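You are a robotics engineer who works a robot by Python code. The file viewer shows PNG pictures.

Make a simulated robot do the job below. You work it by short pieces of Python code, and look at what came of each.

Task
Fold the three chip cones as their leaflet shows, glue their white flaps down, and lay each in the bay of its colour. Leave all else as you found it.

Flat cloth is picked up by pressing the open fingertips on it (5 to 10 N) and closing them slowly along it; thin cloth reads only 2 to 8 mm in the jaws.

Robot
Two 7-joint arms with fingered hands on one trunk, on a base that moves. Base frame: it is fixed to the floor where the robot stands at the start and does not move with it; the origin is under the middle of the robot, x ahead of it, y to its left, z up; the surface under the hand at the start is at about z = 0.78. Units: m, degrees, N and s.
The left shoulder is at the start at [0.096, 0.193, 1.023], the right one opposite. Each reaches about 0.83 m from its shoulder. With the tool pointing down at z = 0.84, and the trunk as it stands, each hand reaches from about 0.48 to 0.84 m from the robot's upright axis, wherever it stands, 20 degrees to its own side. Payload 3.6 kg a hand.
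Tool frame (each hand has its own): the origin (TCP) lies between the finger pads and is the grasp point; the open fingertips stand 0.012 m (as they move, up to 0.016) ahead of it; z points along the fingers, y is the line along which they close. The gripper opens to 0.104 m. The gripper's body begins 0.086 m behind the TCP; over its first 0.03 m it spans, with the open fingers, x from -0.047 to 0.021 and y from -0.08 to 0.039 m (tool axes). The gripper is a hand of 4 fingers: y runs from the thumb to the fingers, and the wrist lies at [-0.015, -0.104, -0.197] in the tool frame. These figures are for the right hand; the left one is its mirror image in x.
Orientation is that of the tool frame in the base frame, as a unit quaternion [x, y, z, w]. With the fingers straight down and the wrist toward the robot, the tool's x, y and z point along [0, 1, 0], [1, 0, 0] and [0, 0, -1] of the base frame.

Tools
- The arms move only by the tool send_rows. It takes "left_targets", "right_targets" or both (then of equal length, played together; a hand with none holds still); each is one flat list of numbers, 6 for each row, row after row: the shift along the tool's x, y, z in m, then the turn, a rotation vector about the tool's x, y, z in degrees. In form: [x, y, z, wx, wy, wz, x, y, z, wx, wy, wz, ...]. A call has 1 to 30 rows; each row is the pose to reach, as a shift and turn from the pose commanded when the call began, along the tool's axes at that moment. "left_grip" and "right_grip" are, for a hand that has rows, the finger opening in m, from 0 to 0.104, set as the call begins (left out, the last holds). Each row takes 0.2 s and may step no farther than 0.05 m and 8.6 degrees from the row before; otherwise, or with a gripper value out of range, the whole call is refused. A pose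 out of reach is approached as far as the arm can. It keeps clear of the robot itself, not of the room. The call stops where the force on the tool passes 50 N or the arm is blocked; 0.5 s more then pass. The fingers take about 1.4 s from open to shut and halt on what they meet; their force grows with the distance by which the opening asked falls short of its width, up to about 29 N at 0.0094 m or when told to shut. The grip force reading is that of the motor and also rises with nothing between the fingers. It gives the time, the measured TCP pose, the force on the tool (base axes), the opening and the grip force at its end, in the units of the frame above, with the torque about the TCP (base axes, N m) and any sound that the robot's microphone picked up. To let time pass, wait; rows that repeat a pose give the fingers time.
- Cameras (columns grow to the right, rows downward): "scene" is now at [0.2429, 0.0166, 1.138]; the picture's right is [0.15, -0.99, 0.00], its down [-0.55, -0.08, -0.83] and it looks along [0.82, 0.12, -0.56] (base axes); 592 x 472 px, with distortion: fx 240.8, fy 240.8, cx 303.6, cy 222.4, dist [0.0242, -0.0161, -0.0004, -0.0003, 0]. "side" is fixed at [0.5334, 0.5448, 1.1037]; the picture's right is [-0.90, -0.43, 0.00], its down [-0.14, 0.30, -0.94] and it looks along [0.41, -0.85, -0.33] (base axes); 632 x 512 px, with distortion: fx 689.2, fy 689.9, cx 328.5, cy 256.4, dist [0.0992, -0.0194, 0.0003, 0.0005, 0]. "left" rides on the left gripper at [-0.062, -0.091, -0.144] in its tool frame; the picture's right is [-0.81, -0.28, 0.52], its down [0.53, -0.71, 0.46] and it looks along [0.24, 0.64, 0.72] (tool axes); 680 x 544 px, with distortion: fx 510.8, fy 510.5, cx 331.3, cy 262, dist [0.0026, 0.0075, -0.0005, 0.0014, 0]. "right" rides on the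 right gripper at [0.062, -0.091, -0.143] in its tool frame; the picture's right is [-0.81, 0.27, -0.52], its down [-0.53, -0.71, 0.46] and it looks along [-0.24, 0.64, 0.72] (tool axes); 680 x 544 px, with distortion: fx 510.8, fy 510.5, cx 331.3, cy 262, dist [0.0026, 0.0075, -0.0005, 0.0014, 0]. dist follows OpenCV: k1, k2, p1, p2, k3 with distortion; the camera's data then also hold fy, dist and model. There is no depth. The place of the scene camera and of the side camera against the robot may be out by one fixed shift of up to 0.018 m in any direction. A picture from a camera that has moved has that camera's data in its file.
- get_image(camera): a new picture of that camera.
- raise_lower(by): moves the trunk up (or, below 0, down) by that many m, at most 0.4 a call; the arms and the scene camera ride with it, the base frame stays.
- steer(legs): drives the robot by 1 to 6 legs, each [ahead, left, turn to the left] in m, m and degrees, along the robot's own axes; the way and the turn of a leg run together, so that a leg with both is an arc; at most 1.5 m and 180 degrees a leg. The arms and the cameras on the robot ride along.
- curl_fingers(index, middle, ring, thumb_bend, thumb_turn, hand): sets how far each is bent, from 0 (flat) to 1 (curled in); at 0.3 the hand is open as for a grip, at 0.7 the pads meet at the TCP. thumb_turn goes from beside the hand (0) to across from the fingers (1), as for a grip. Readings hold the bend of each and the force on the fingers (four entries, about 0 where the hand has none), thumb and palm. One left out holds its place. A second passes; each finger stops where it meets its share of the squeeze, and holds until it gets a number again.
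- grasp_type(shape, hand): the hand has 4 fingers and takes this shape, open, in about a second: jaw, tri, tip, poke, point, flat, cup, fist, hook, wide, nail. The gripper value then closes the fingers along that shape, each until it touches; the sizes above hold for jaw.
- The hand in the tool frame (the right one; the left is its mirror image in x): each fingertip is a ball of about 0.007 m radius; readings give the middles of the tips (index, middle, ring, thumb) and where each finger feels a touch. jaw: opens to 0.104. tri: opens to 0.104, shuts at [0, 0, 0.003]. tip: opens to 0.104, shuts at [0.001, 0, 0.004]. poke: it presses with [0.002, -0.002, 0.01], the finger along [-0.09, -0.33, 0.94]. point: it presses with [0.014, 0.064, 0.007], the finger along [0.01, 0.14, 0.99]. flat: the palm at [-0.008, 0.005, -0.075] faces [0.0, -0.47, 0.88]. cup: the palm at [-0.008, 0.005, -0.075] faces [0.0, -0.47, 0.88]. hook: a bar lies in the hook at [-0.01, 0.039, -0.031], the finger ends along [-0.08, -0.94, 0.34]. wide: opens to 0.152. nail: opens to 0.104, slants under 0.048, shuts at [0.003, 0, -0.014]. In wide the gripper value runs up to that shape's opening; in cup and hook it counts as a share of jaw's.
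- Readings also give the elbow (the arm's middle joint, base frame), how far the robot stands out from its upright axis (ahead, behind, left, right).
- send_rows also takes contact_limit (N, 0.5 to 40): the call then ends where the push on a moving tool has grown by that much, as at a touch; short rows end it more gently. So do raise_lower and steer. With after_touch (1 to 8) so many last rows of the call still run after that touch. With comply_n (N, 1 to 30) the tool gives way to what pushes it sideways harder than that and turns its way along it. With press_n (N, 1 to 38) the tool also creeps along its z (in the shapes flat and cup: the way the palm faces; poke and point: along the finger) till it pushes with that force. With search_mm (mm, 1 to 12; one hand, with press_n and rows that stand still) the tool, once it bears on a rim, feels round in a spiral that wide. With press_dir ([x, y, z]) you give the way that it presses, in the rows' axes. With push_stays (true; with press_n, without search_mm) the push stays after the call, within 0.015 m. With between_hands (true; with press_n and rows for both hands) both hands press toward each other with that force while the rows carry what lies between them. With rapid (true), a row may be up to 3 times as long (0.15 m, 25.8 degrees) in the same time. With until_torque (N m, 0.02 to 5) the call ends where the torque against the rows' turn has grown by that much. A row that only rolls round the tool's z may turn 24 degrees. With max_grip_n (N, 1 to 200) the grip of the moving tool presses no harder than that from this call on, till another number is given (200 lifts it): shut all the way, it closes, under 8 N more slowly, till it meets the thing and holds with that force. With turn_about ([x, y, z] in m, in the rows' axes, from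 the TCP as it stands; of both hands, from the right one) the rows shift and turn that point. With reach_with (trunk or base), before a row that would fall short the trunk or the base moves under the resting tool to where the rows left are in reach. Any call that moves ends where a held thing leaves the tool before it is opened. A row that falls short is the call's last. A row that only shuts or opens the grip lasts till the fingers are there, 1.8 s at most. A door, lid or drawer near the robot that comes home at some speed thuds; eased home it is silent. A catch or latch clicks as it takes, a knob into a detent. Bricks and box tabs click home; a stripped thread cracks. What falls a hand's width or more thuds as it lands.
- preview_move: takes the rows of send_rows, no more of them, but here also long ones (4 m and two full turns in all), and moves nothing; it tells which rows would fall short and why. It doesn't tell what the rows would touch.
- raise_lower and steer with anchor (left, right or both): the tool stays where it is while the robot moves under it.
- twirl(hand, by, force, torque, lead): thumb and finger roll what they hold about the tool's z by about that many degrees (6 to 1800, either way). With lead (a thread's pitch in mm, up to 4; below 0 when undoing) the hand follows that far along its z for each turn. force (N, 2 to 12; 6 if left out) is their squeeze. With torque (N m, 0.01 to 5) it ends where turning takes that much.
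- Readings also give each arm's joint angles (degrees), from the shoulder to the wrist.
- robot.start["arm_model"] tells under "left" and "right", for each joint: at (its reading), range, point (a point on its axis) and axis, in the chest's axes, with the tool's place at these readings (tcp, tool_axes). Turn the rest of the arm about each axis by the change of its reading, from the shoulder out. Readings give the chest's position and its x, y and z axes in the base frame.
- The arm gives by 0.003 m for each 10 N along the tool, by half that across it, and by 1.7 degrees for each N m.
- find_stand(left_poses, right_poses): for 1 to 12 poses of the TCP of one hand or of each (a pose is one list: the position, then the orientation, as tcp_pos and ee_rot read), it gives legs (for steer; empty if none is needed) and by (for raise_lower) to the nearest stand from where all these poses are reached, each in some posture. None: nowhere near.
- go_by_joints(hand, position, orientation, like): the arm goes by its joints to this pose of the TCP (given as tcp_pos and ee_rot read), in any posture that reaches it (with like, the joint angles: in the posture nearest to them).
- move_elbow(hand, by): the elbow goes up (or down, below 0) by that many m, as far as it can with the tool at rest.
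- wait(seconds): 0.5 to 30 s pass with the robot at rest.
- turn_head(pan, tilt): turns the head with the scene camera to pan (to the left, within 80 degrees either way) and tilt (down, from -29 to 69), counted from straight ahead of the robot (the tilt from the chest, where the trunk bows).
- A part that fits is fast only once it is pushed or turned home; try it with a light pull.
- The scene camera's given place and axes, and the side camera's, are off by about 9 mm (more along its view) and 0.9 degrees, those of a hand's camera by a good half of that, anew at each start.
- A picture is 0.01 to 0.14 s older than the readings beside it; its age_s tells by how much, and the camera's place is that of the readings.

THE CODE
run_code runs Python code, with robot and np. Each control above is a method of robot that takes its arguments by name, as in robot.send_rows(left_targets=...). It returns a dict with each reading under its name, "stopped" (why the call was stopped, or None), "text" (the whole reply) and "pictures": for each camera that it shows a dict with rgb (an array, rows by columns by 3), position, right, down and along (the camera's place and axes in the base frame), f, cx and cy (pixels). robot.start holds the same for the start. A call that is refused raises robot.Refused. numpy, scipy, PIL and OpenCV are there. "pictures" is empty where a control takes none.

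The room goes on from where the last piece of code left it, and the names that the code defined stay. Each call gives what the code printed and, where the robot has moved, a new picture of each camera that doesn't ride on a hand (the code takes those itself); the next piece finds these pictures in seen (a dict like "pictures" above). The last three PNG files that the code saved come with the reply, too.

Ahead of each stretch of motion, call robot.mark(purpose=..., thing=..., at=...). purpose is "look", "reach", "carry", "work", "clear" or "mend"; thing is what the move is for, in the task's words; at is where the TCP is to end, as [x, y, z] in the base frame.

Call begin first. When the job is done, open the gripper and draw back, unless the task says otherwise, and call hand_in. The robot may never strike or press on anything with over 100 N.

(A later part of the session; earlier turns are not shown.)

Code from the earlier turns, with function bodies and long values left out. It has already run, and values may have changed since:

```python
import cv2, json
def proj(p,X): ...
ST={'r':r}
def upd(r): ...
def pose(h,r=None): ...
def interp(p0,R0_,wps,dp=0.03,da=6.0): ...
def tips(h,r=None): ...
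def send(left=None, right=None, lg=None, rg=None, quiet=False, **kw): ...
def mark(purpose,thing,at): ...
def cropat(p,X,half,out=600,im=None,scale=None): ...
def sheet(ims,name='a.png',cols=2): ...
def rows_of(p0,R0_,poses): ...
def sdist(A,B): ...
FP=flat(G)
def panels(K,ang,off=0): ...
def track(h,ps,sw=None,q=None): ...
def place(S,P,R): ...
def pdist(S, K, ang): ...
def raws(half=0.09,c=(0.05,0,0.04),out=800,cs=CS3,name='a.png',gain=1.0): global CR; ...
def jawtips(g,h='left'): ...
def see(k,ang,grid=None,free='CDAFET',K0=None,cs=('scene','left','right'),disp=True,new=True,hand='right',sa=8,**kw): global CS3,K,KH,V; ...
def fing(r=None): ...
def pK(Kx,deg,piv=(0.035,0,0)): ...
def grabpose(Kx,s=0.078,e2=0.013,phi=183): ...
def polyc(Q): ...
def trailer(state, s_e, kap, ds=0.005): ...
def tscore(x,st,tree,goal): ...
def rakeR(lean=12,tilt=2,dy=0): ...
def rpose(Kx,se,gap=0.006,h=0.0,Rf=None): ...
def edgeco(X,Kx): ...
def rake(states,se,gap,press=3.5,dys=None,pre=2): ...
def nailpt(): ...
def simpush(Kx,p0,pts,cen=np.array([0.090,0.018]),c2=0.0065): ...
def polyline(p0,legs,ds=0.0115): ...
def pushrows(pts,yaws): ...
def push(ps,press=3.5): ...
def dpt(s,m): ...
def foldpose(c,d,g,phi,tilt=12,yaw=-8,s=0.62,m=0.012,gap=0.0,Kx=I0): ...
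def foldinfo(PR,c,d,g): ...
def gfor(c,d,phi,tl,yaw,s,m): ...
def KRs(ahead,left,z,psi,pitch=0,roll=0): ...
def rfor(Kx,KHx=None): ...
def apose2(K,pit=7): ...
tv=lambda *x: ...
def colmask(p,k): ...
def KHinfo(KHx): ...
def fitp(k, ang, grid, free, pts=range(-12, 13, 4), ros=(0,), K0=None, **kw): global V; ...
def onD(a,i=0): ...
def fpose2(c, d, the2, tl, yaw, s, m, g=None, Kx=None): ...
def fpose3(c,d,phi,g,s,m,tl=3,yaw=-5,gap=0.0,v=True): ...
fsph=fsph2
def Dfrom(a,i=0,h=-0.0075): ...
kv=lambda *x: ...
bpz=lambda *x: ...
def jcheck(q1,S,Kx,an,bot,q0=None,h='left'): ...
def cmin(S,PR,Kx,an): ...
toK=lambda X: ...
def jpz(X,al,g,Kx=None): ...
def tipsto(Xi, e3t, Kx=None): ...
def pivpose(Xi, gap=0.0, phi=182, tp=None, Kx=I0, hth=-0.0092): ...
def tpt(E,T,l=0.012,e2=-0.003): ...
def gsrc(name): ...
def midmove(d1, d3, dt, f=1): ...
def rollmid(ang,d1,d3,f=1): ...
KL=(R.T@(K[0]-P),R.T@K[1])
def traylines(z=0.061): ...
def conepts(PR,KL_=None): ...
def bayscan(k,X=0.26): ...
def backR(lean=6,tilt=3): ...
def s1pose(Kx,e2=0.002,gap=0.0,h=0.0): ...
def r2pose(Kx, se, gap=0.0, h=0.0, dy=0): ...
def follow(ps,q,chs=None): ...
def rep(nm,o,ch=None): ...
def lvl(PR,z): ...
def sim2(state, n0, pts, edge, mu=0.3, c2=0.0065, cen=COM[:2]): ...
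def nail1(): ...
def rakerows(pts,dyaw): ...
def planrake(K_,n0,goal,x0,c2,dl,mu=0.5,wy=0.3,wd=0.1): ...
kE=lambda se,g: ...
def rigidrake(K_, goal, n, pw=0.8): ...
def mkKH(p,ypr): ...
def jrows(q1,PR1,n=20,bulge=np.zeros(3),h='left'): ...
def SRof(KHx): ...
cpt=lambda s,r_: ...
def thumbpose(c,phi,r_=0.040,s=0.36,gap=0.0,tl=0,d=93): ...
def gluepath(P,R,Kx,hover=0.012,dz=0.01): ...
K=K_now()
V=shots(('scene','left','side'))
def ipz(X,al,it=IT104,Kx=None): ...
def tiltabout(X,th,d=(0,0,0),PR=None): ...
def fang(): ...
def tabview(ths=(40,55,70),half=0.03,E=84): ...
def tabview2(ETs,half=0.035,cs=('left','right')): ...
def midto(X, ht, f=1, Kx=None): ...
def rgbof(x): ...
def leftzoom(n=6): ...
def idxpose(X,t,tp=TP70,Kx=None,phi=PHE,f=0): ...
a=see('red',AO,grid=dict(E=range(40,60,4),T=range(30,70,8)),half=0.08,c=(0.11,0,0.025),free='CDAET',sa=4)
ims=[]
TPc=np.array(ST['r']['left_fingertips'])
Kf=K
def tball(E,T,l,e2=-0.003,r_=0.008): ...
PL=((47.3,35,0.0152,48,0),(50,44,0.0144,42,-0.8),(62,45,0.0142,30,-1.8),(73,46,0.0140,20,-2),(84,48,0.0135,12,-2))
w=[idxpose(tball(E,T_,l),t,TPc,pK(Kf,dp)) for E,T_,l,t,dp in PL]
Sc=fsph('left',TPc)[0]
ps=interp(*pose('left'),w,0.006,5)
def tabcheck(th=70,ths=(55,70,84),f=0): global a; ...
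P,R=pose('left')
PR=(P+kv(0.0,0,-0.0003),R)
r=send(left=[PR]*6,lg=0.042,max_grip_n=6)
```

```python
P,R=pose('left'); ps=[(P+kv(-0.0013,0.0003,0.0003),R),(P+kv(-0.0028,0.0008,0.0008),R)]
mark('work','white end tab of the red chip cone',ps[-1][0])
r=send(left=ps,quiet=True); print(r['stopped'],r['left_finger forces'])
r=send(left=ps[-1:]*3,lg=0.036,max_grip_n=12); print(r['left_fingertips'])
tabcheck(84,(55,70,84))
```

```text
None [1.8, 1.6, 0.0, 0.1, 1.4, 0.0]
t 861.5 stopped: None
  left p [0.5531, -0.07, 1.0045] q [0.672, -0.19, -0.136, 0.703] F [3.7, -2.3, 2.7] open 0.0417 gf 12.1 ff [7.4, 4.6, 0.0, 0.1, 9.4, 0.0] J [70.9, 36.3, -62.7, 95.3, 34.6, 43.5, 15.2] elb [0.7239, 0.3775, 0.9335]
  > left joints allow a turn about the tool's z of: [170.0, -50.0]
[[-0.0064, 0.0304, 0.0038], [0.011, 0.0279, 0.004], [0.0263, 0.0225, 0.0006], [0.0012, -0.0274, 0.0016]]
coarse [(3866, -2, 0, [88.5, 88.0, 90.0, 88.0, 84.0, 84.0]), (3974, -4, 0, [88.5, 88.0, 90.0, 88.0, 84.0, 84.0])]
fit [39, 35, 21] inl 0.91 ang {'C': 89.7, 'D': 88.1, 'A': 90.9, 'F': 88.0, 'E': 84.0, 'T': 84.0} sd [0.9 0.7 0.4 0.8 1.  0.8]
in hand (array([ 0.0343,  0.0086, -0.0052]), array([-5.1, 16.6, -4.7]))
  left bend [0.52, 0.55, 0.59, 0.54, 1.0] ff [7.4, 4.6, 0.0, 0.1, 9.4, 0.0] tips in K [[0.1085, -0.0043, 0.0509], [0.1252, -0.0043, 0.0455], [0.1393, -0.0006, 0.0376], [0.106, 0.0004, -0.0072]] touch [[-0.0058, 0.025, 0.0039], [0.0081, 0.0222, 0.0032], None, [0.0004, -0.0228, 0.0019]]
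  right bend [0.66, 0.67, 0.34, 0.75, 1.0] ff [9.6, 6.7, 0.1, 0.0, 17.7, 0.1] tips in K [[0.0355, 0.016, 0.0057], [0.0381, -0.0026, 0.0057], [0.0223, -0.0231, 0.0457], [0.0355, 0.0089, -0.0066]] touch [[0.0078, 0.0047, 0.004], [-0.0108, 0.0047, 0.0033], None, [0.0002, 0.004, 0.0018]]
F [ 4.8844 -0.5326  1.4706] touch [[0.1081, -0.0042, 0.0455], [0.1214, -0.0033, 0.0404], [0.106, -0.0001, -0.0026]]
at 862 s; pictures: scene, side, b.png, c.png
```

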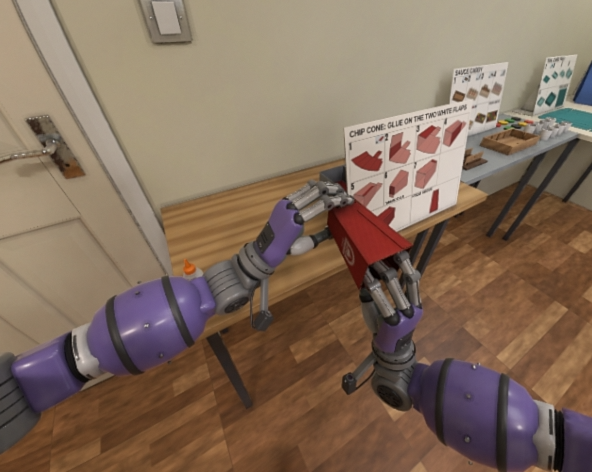

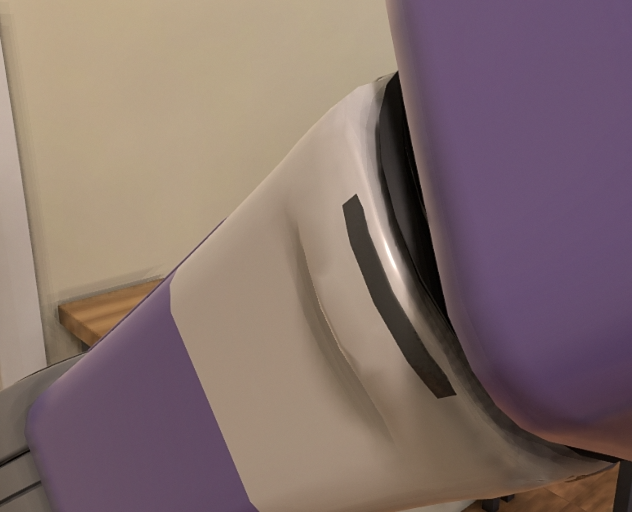

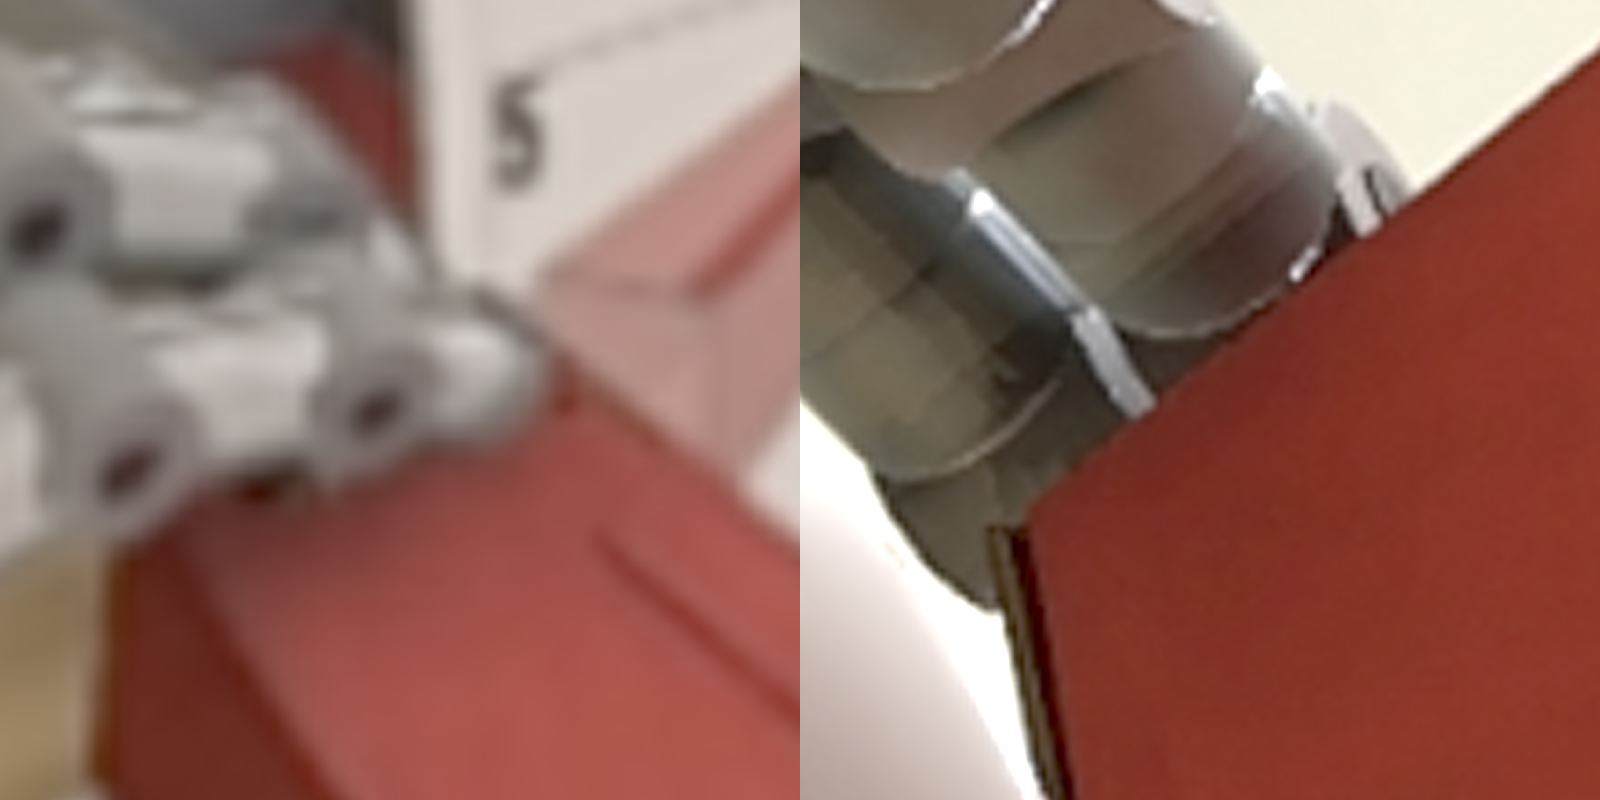

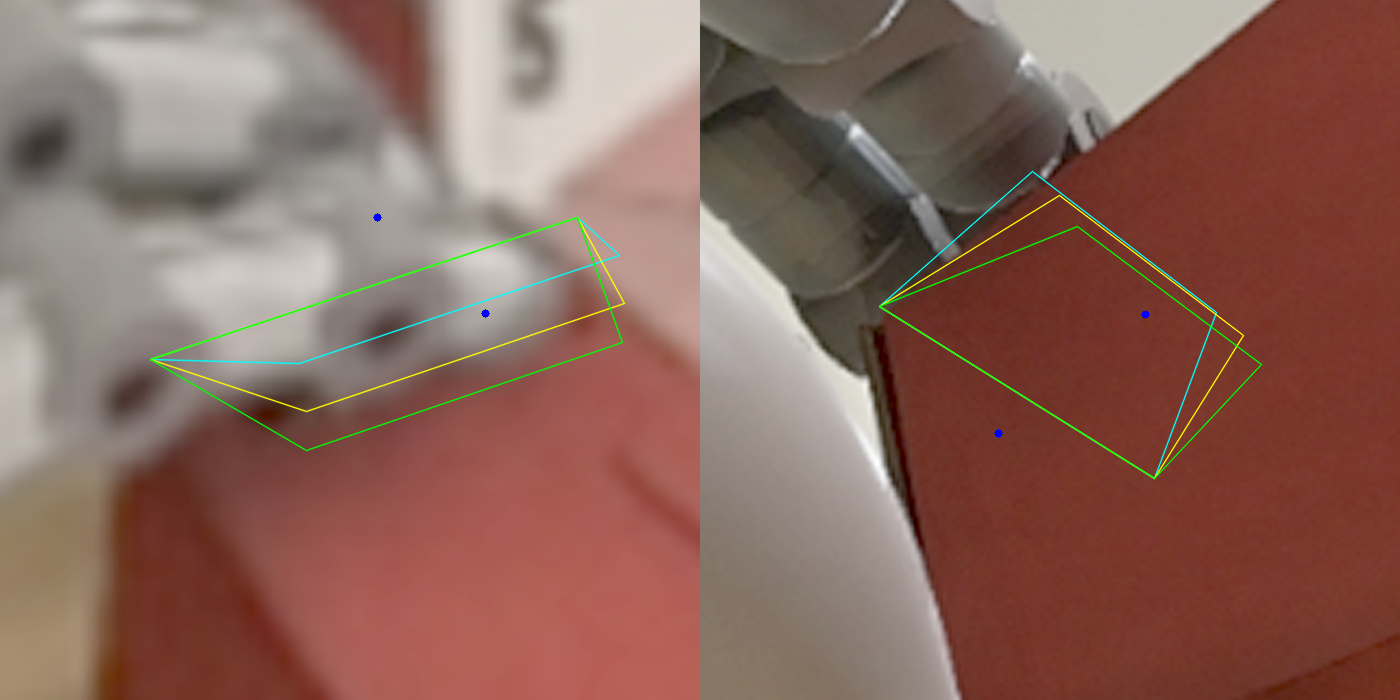

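```python
mark('work','white end tab of the red chip cone',pose('left')[0])
r=upd(robot.wait(seconds=8)); fing()
if r['left_finger forces'][0]>4:
    r=upd(robot.wait(seconds=30))
tabcheck(84,(55,70,84))
```

```text
left bend [0.53, 0.56, 0.59, 0.55, 1.0] ff [7.4, 3.7, 0.0, 0.1, 9.1, 0.0] tips in K [[0.1086, -0.0042, 0.0508], [0.1256, -0.0034, 0.0432], [0.1395, -0.0007, 0.0375], [0.1045, -0.0015, -0.0078]] touch [[-0.0064, 0.025, 0.0047], [0.0075, 0.0225, 0.0043], None, [-0.0015, -0.0231, 0.0032]]
  right bend [0.66, 0.67, 0.34, 0.75, 1.0] ff [9.6, 6.8, 0.1, 0.0, 17.8, 0.0] tips in K [[0.0353, 0.016, 0.0056], [0.0379, -0.0025, 0.0056], [0.0219, -0.0229, 0.0456], [0.0353, 0.009, -0.0067]] touch [[0.0084, 0.005, 0.0042], [-0.0106, 0.0056, 0.004], None, [-0.0002, 0.0042, 0.0024]]
coarse [(3833, 0, 0, [88.5, 88.0, 90.0, 88.0, 84.0, 84.0]), (3875, -2, 0, [88.5, 88.0, 90.0, 88.0, 84.0, 84.0])]
fit [36, 27, 40] inl 0.93 ang {'C': 89.9, 'D': 87.2, 'A': 90.7, 'F': 88.0, 'E': 84.0, 'T': 84.0} sd [0.6 0.4 0.3 0.6 1.  0.7]
in hand (array([ 0.0363,  0.0087, -0.0058]), array([-4.1, 17.5, -5.3]))
  left bend [0.53, 0.56, 0.59, 0.55, 1.0] ff [8.0, 5.0, 0.1, 0.0, 9.7, 0.0] tips in K [[0.1111, -0.0067, 0.0501], [0.1261, -0.0059, 0.0446], [0.1412, -0.0032, 0.0381], [0.1066, -0.0025, -0.0076]] touch [[-0.0055, 0.0253, 0.0037], [0.0078, 0.0226, 0.0037], None, [-0.0008, -0.0226, 0.0035]]
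  right bend [0.66, 0.67, 0.34, 0.75, 1.0] ff [9.6, 6.9, 0.1, 0.1, 18.0, 0.0] tips in K [[0.0375, 0.016, 0.0052], [0.0398, -0.0027, 0.005], [0.023, -0.0234, 0.0446], [0.0376, 0.0091, -0.0072]] touch [[0.0081, 0.0045, 0.0043], [-0.0117, 0.0056, 0.0044], None, [-0.0008, 0.004, 0.0015]]
F [ 4.6344 -0.7956  2.8063] touch [[0.1101, -0.0059, 0.0459], [0.1228, -0.006, 0.041], [0.107, -0.0028, -0.0022]]
at 900 s; pictures: scene, side, b.png, c.png
```

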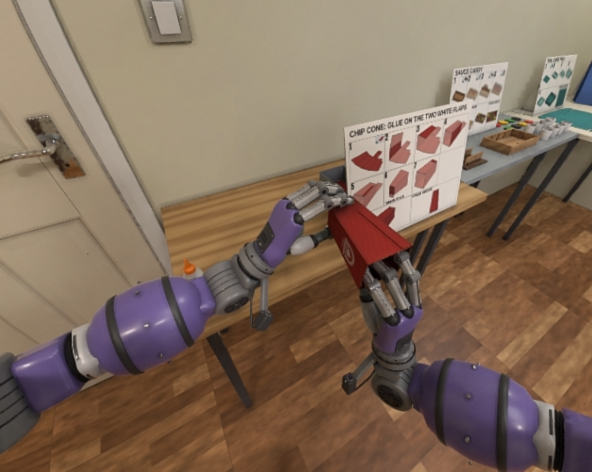

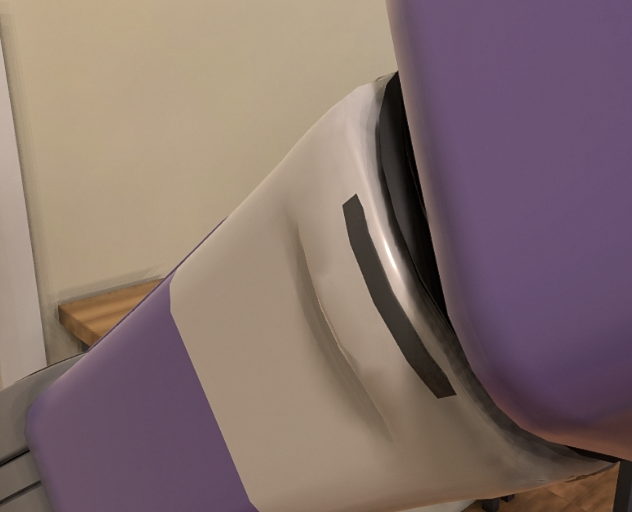

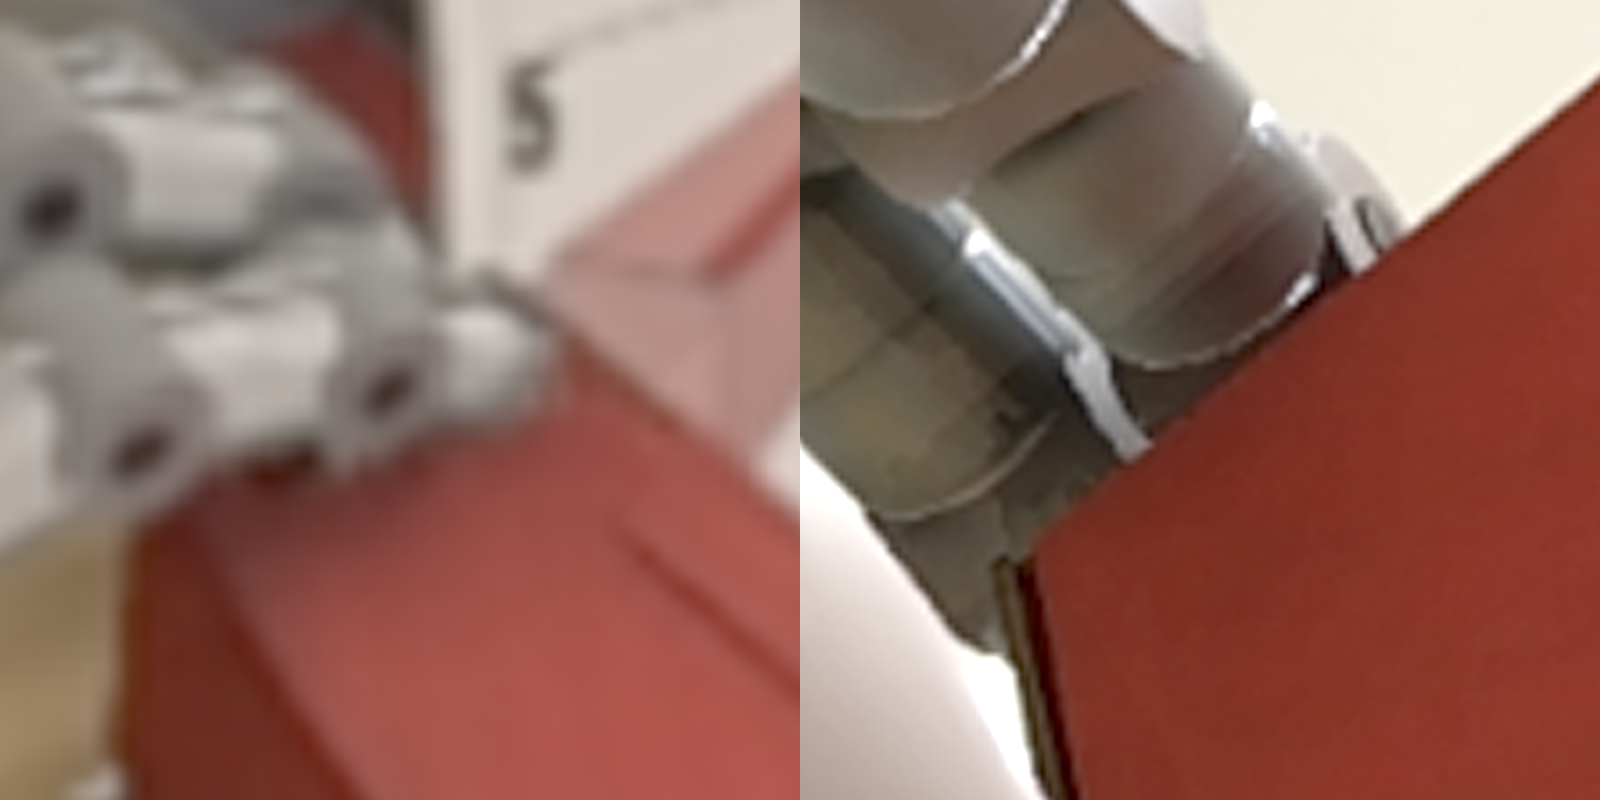

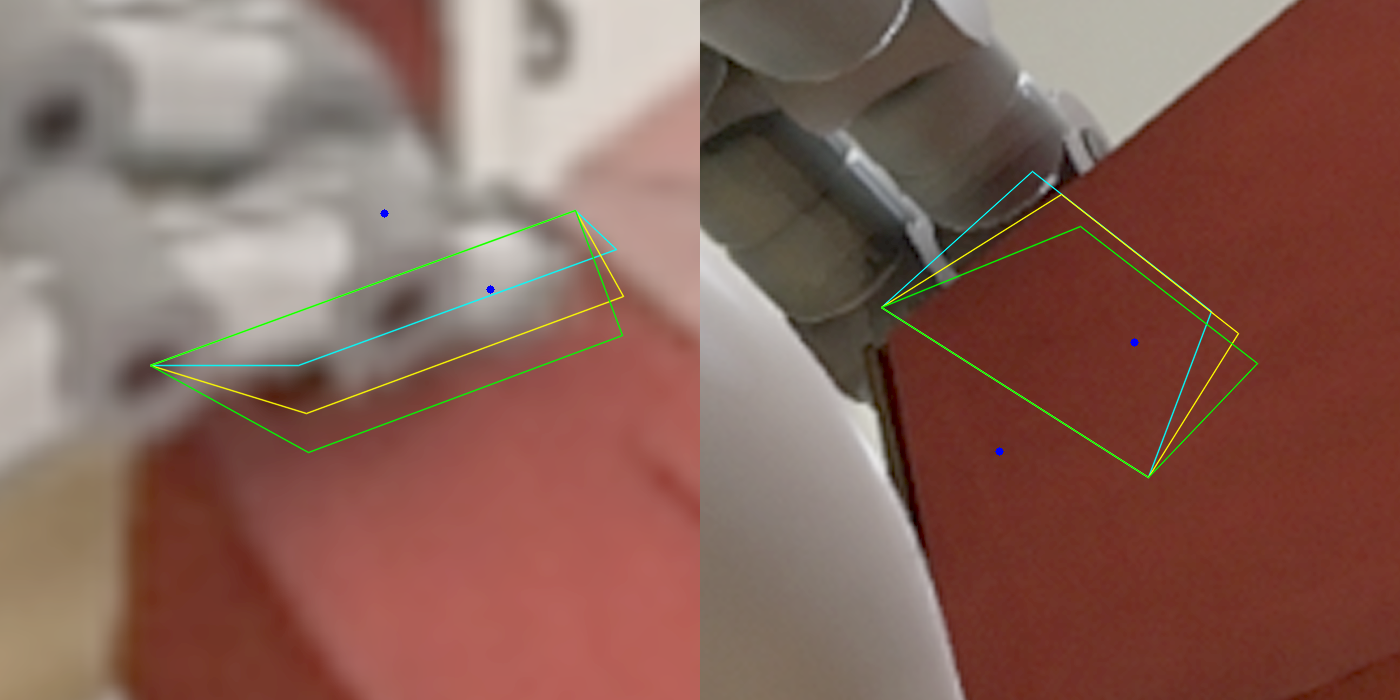

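```python
P,R=pose('left'); ps=[(P+kv(0.001,0,0),R),(P+kv(0.001,0,0.0005),R),(P+kv(0.0,0.001,0.001),R),(P+kv(-0.002,0.002,0.0015),R)]
mark('clear','white end tab of the red chip cone',ps[-1][0])
r=send(left=ps,lg=0.085); print(r['left_fingertips'])
tabcheck(84,(55,70,84)); raws(0.05,(0.115,0,0.03),800,cs=('scene','left'),name='a.png',gain=1.7)
```

```text
t 900.8 stopped: None
  left p [0.5512, -0.0668, 1.0067] q [0.671, -0.191, -0.138, 0.702] F [0.1, 0.0, 0.2] open 0.0859 gf 0.1 ff [0.0, 0.0, 0.0, 0.0, 0.1, 0.1] J [71.7, 37.4, -64.3, 96.6, 36.8, 43.6, 13.4] elb [0.724, 0.3764, 0.9344]
  > left joints allow a turn about the tool's z of: [220.0, -50.0]
[[-0.0061, 0.0498, 0.0037], [0.0111, 0.049, 0.0041], [0.0265, 0.0469, 0.0016], [-0.0003, -0.049, 0.0028]]
coarse [(4090, 0, 0, [88.5, 88.0, 90.0, 88.0, 84.0, 84.0]), (4131, -2, 0, [88.5, 88.0, 90.0, 88.0, 84.0, 84.0])]
fit [40, 29, 45] inl 0.95 ang {'C': 89.9, 'D': 88.9, 'A': 91.7, 'F': 88.0, 'E': 84.0, 'T': 84.0} sd [0.6 0.4 0.3 0.6 0.8 0.7]
in hand (array([ 0.0361,  0.0095, -0.0065]), array([-4.3, 17. , -5.7]))
  left bend [0.37, 0.38, 0.39, 0.37, 0.98] ff [0.0, 0.0, 0.0, 0.0, 0.1, 0.1] tips in K [[0.109, -0.0053, 0.0727], [0.1259, -0.0059, 0.0689], [0.1409, -0.0034, 0.0644], [0.0983, 0.002, -0.0264]] touch None
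  right bend [0.66, 0.67, 0.34, 0.75, 1.0] ff [9.7, 7.0, 0.2, 0.1, 16.8, 0.1] tips in K [[0.0373, 0.0167, 0.0047], [0.0398, -0.0019, 0.0043], [0.0233, -0.023, 0.0442], [0.0374, 0.009, -0.007]] touch [[0.0083, 0.0048, 0.0041], [-0.0113, 0.0051, 0.0039], None, [0.0, 0.0043, 0.0019]]
F [0.1378 0.0265 0.1763] touch []
at 901 s; pictures: scene, side, b.png, c.png, a.png
```

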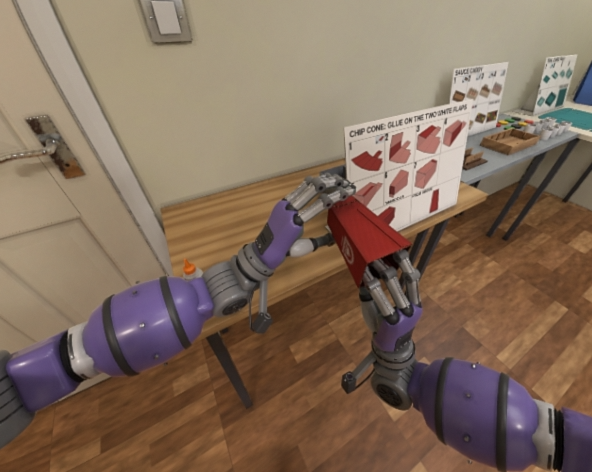

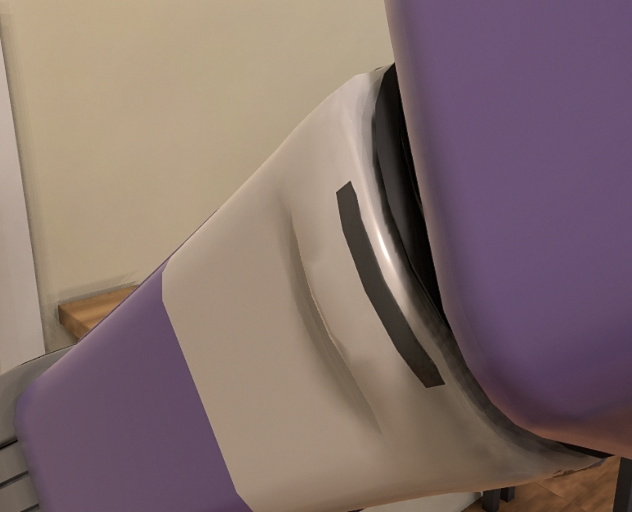

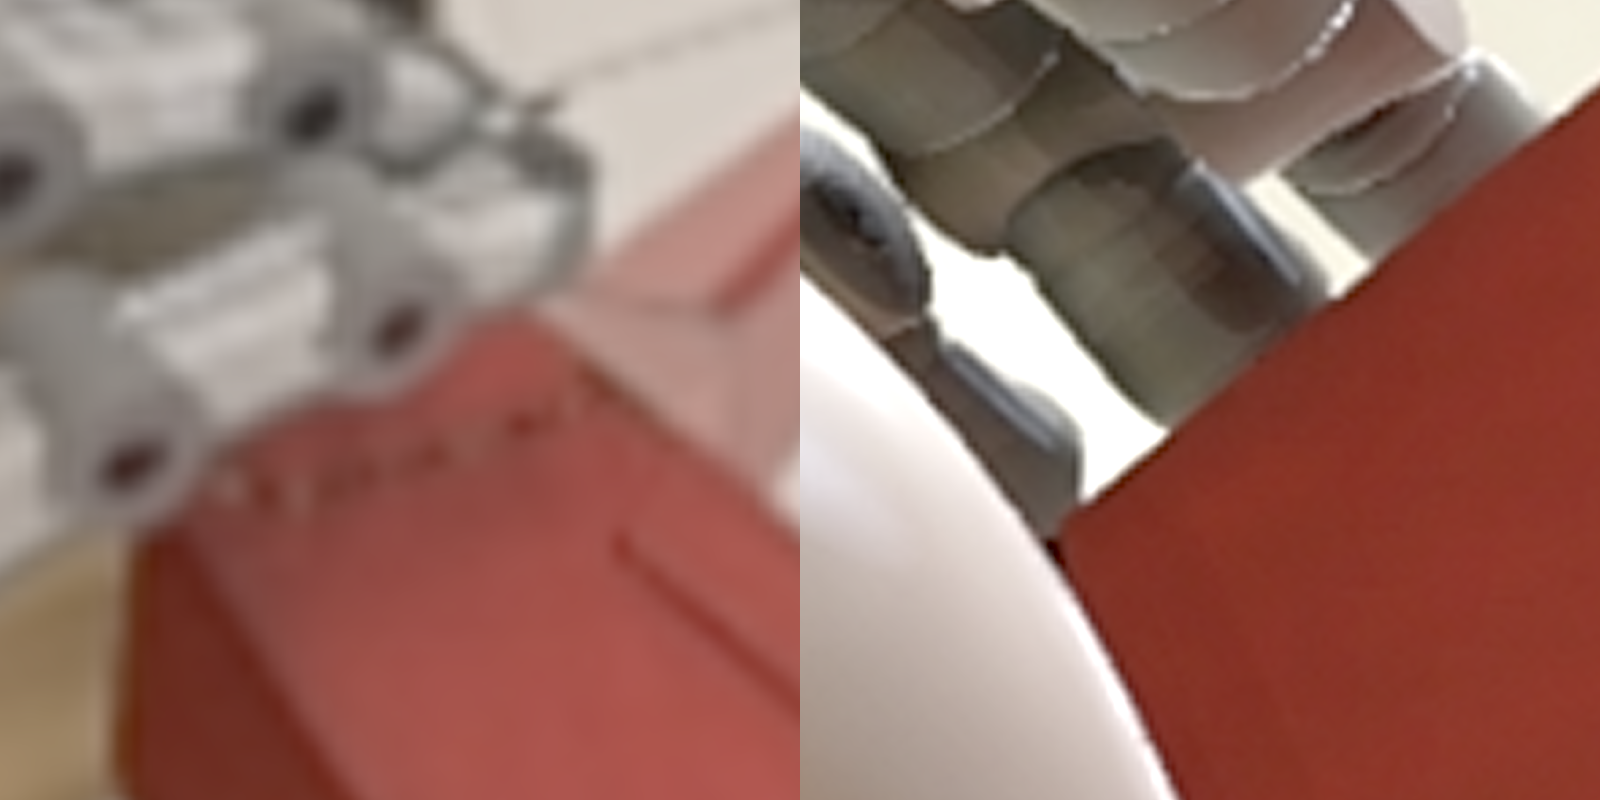

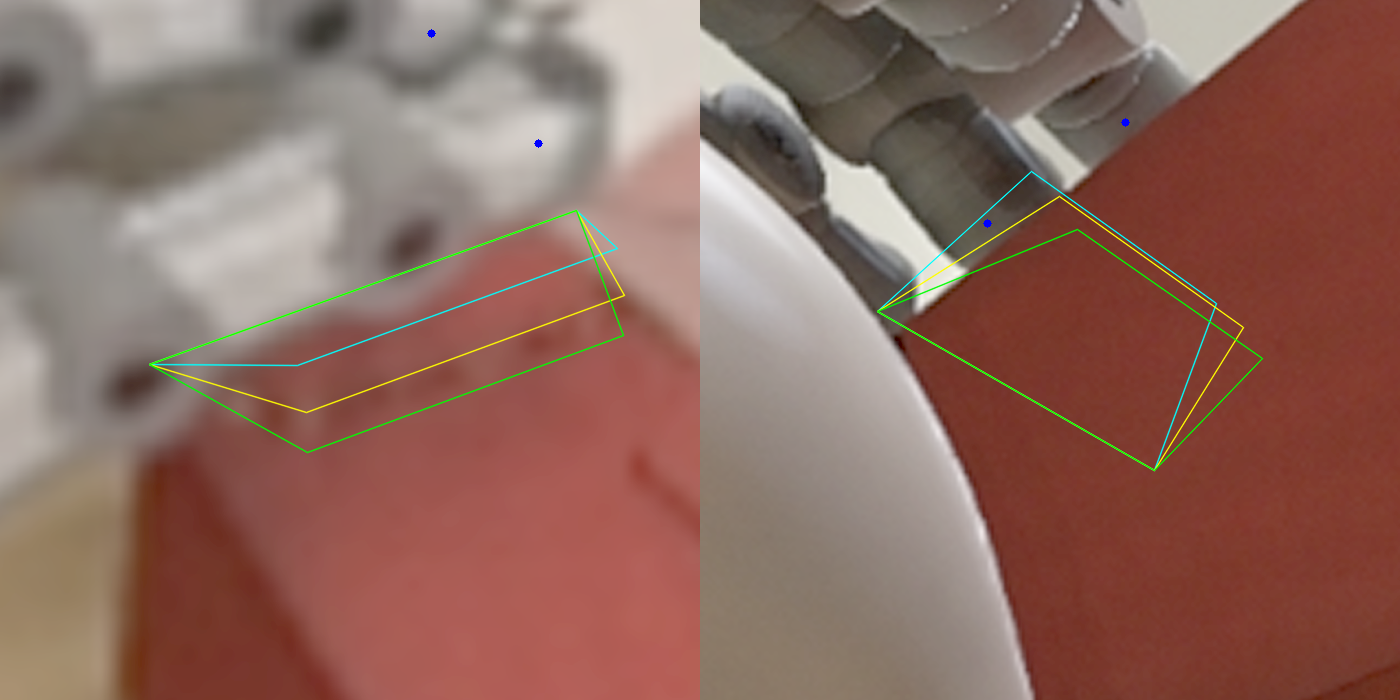

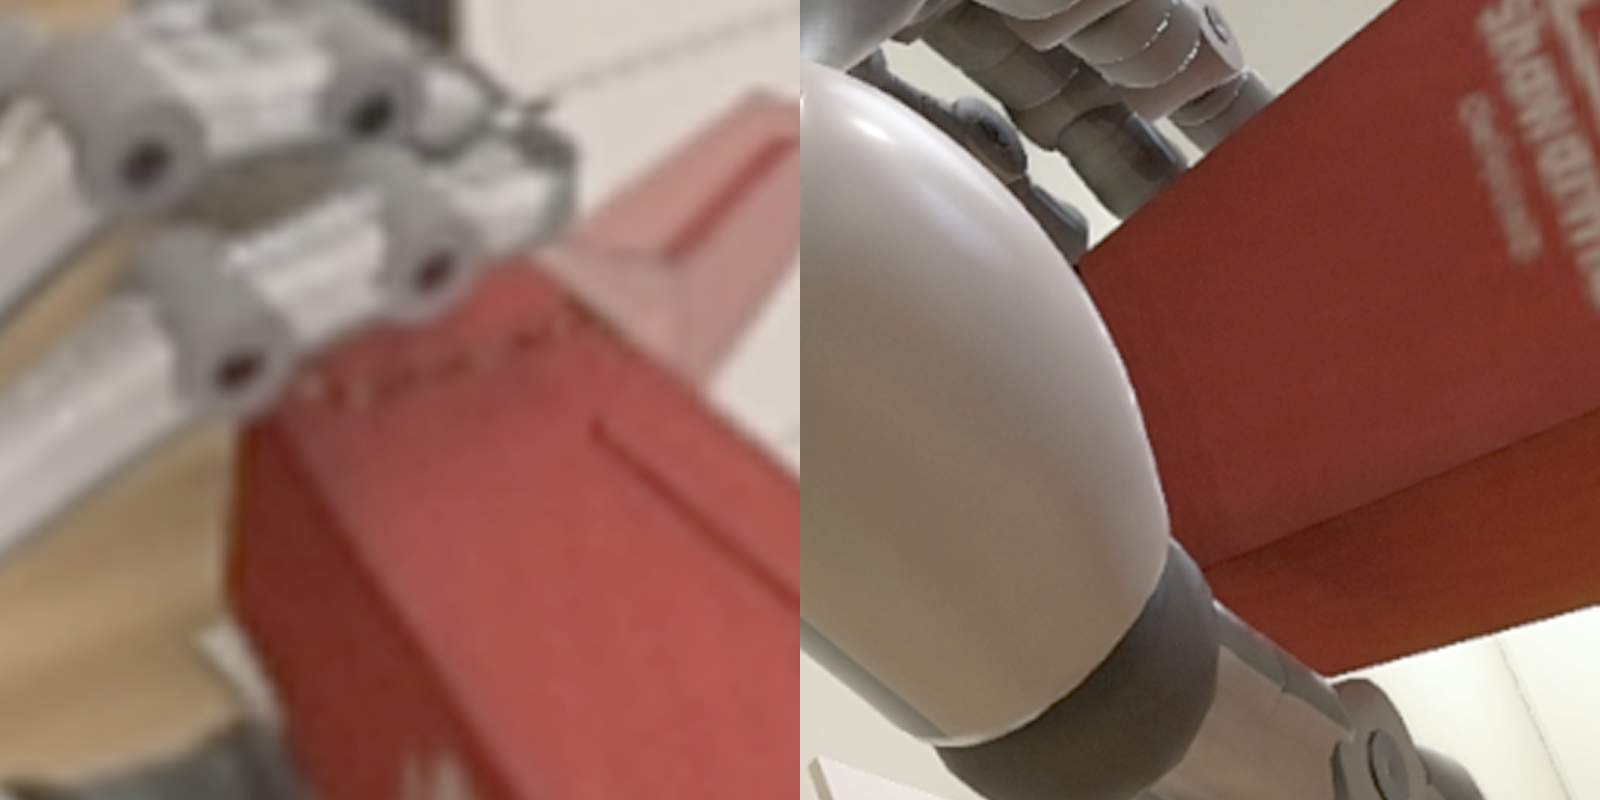

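```python
AF_=np.array([89,88.5,90.5,88,83,84.]); GP=grabpose(K,e2=0.011); P,R=pose('left'); Sr=place(fsph('right')[0],*pose('right'))
w=interp(P,R,[GP],0.009,3); S85=fsph('left')[0]; print(len(w),[cmin(S85,x,K,AF_)[2] for x in w],min(sdist(place(S85,*x),Sr) for x in w))
mark('reach','red chip cone',GP[0])
r=send(left=w,quiet=True)
r=send(left=[GP]*6,lg=0.04,max_grip_n=6)
a=see('red',AF_,half=0.10,c=(0.07,0,0.03),free='CDA',sa=2); fing(); print(r['left_fingertips'])
```

```text
4 [0.015, 0.014, 0.014, 0.013] 0.023056061492509307
t 903.7 stopped: None
  left p [0.5304, -0.045, 1.003] q [0.661, -0.208, -0.112, 0.712] F [0.1, -0.5, 0.3] open 0.0464 gf 5.8 ff [3.1, 2.0, 0.6, 0.0, 5.6, 0.0] J [68.0, 38.4, -63.5, 101.2, 34.8, 43.4, 8.1] elb [0.7163, 0.3903, 0.927]
  > left joints allow a turn about the tool's z of: [150.0, -50.0]
fit [33, 25, 33] inl 0.92 ang {'C': 89.4, 'D': 88.5, 'A': 91.5, 'F': 88.0, 'E': 83.0, 'T': 84.0} sd [0.8 0.6 0.4 0.9 0.9 0.8]
in hand (array([ 0.035 ,  0.0091, -0.0059]), array([-4.2, 16.2, -4.7]))
  left bend [0.52, 0.53, 0.53, 0.51, 1.0] ff [3.1, 2.0, 0.6, 0.0, 5.6, 0.0] tips in K [[0.0756, 0.0065, 0.0583], [0.0923, 0.0067, 0.0543], [0.1093, 0.0104, 0.0537], [0.0734, 0.0106, -0.0082]] touch [[-0.0072, 0.0247, 0.0046], [0.0116, 0.023, 0.0038], [0.0274, 0.0238, 0.0001], [-0.0011, -0.0278, 0.0029]]
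  right bend [0.66, 0.67, 0.34, 0.75, 1.0] ff [10.0, 6.7, 0.0, 0.0, 17.0, 0.0] tips in K [[0.0363, 0.0165, 0.0052], [0.0387, -0.0022, 0.0051], [0.0228, -0.0226, 0.0455], [0.0362, 0.0085, -0.0064]] touch [[0.0077, 0.0045, 0.0036], [-0.0111, 0.0054, 0.0047], None, [-0.0001, 0.0042, 0.0019]]
[[-0.0058, 0.0309, 0.0046], [0.0111, 0.0289, 0.0044], [0.0279, 0.0301, 0.0006], [-0.0005, -0.0349, 0.0029]]
at 904 s; pictures: scene, side, a.png
```

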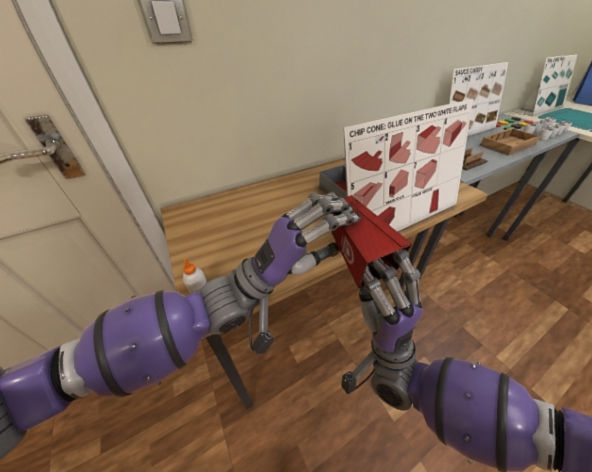

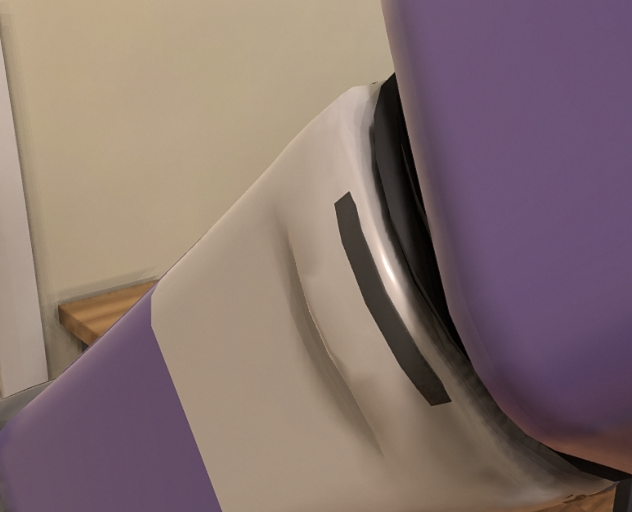

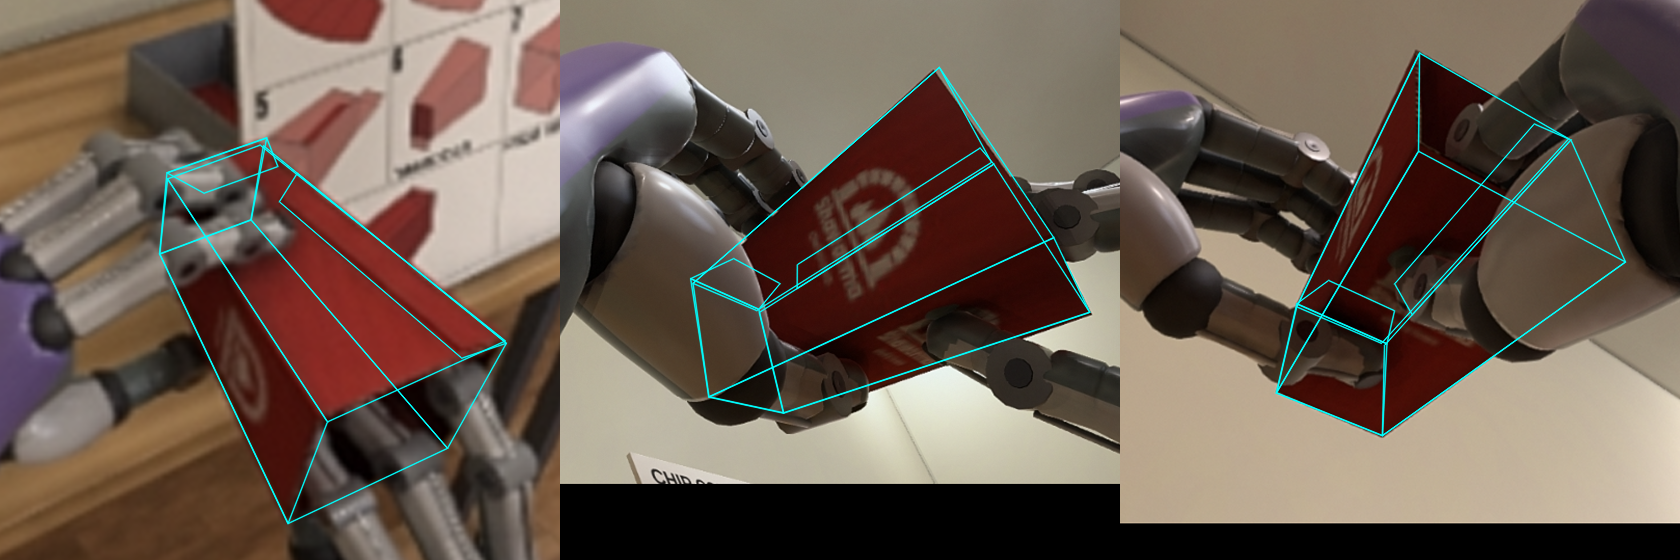

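```python
P,R=pose('right'); e1,e2=K[1][:,0],K[1][:,1]; tgt=(P-0.075*e1+0.003*e2,R); S2=fsph('right',jawtips(0.022,'right'))[0]
P1=P-0.006*e1+0.003*e2
w=[(P,R),(P+0.001*e2,R),(P1,R)]+interp(P1,R,[tgt],0.018,5)
cl=[round(float(min(v.min() for v in pdist(place(S2,*x),K,a).values())),4) for x in w]; print(cl,track('right',w)[-1])
t=robot.preview_move(right_targets=rows_of(P,R,w))['text']; print(t[:60])
assert min(cl)>-0.0025 and t.startswith('every')
mark('clear','red chip cone',tgt[0])
r=send(right=w,rg=0.022); print(r['left_finger forces'])
if r['stopped']: r=send(right=w[2:]); print(r['left_finger forces'])
a=see('red',AF_,K0=K,hand=None,half=0.10,c=(0.07,0,0.03),free='CDA',sa=2)
P,R=pose('left'); KLy=KL; KL=(R.T@(K[0]-P),R.T@K[1]); print(KL,KLy)
```

```text
[-0.0016, -0.0006, 0.0027, 0.0045, 0.0064, 0.017, 0.0291] (array([ 64.1514,  42.3438, -89.4163,  93.946 ,  49.9424, 101.1352, -28.495 ]), np.float64(2.286896549563448e-06))
every row is in reach
right fingertips at the last pose, as 
t 906.4 stopped: None
  right p [0.4332, 0.0001, 0.9423] q [0.397, 0.288, 0.483, 0.726] F [-0.5, 0.6, 0.3] open 0.0243 gf 0.0 ff [0.0, 0.0, 0.0, 0.0, 0.1, 0.1] J [64.2, 42.5, -89.6, 94.3, 49.9, 101.2, -28.9] elb [0.0804, -0.0016, 0.9175]
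  > right joints allow a turn about the tool's z of: [200.0, -130.0]
[3.3, 1.9, 0.8, 0.1, 6.0, 0.1]
fit [40, 25, 37] inl 0.91 ang {'C': 89.4, 'D': 88.7, 'A': 91.4, 'F': 88.0, 'E': 83.0, 'T': 84.0} sd [0.7 0.4 0.3 0.5 0.8 0.6]
(array([-0.0737, -0.0356,  0.0132]), array([[ 1.0009,  0.0006, -0.1007],
       [ 0.0985, -0.021 ,  1.0051],
       [-0.0001, -1.0039, -0.0201]])) (array([-0.0735, -0.0337,  0.0153]), array([[ 0.9943,  0.0117, -0.1062],
       [ 0.1066, -0.0408,  0.9935],
       [ 0.0073, -0.9991, -0.0418]]))
at 906 s; pictures: scene, side, a.png
```

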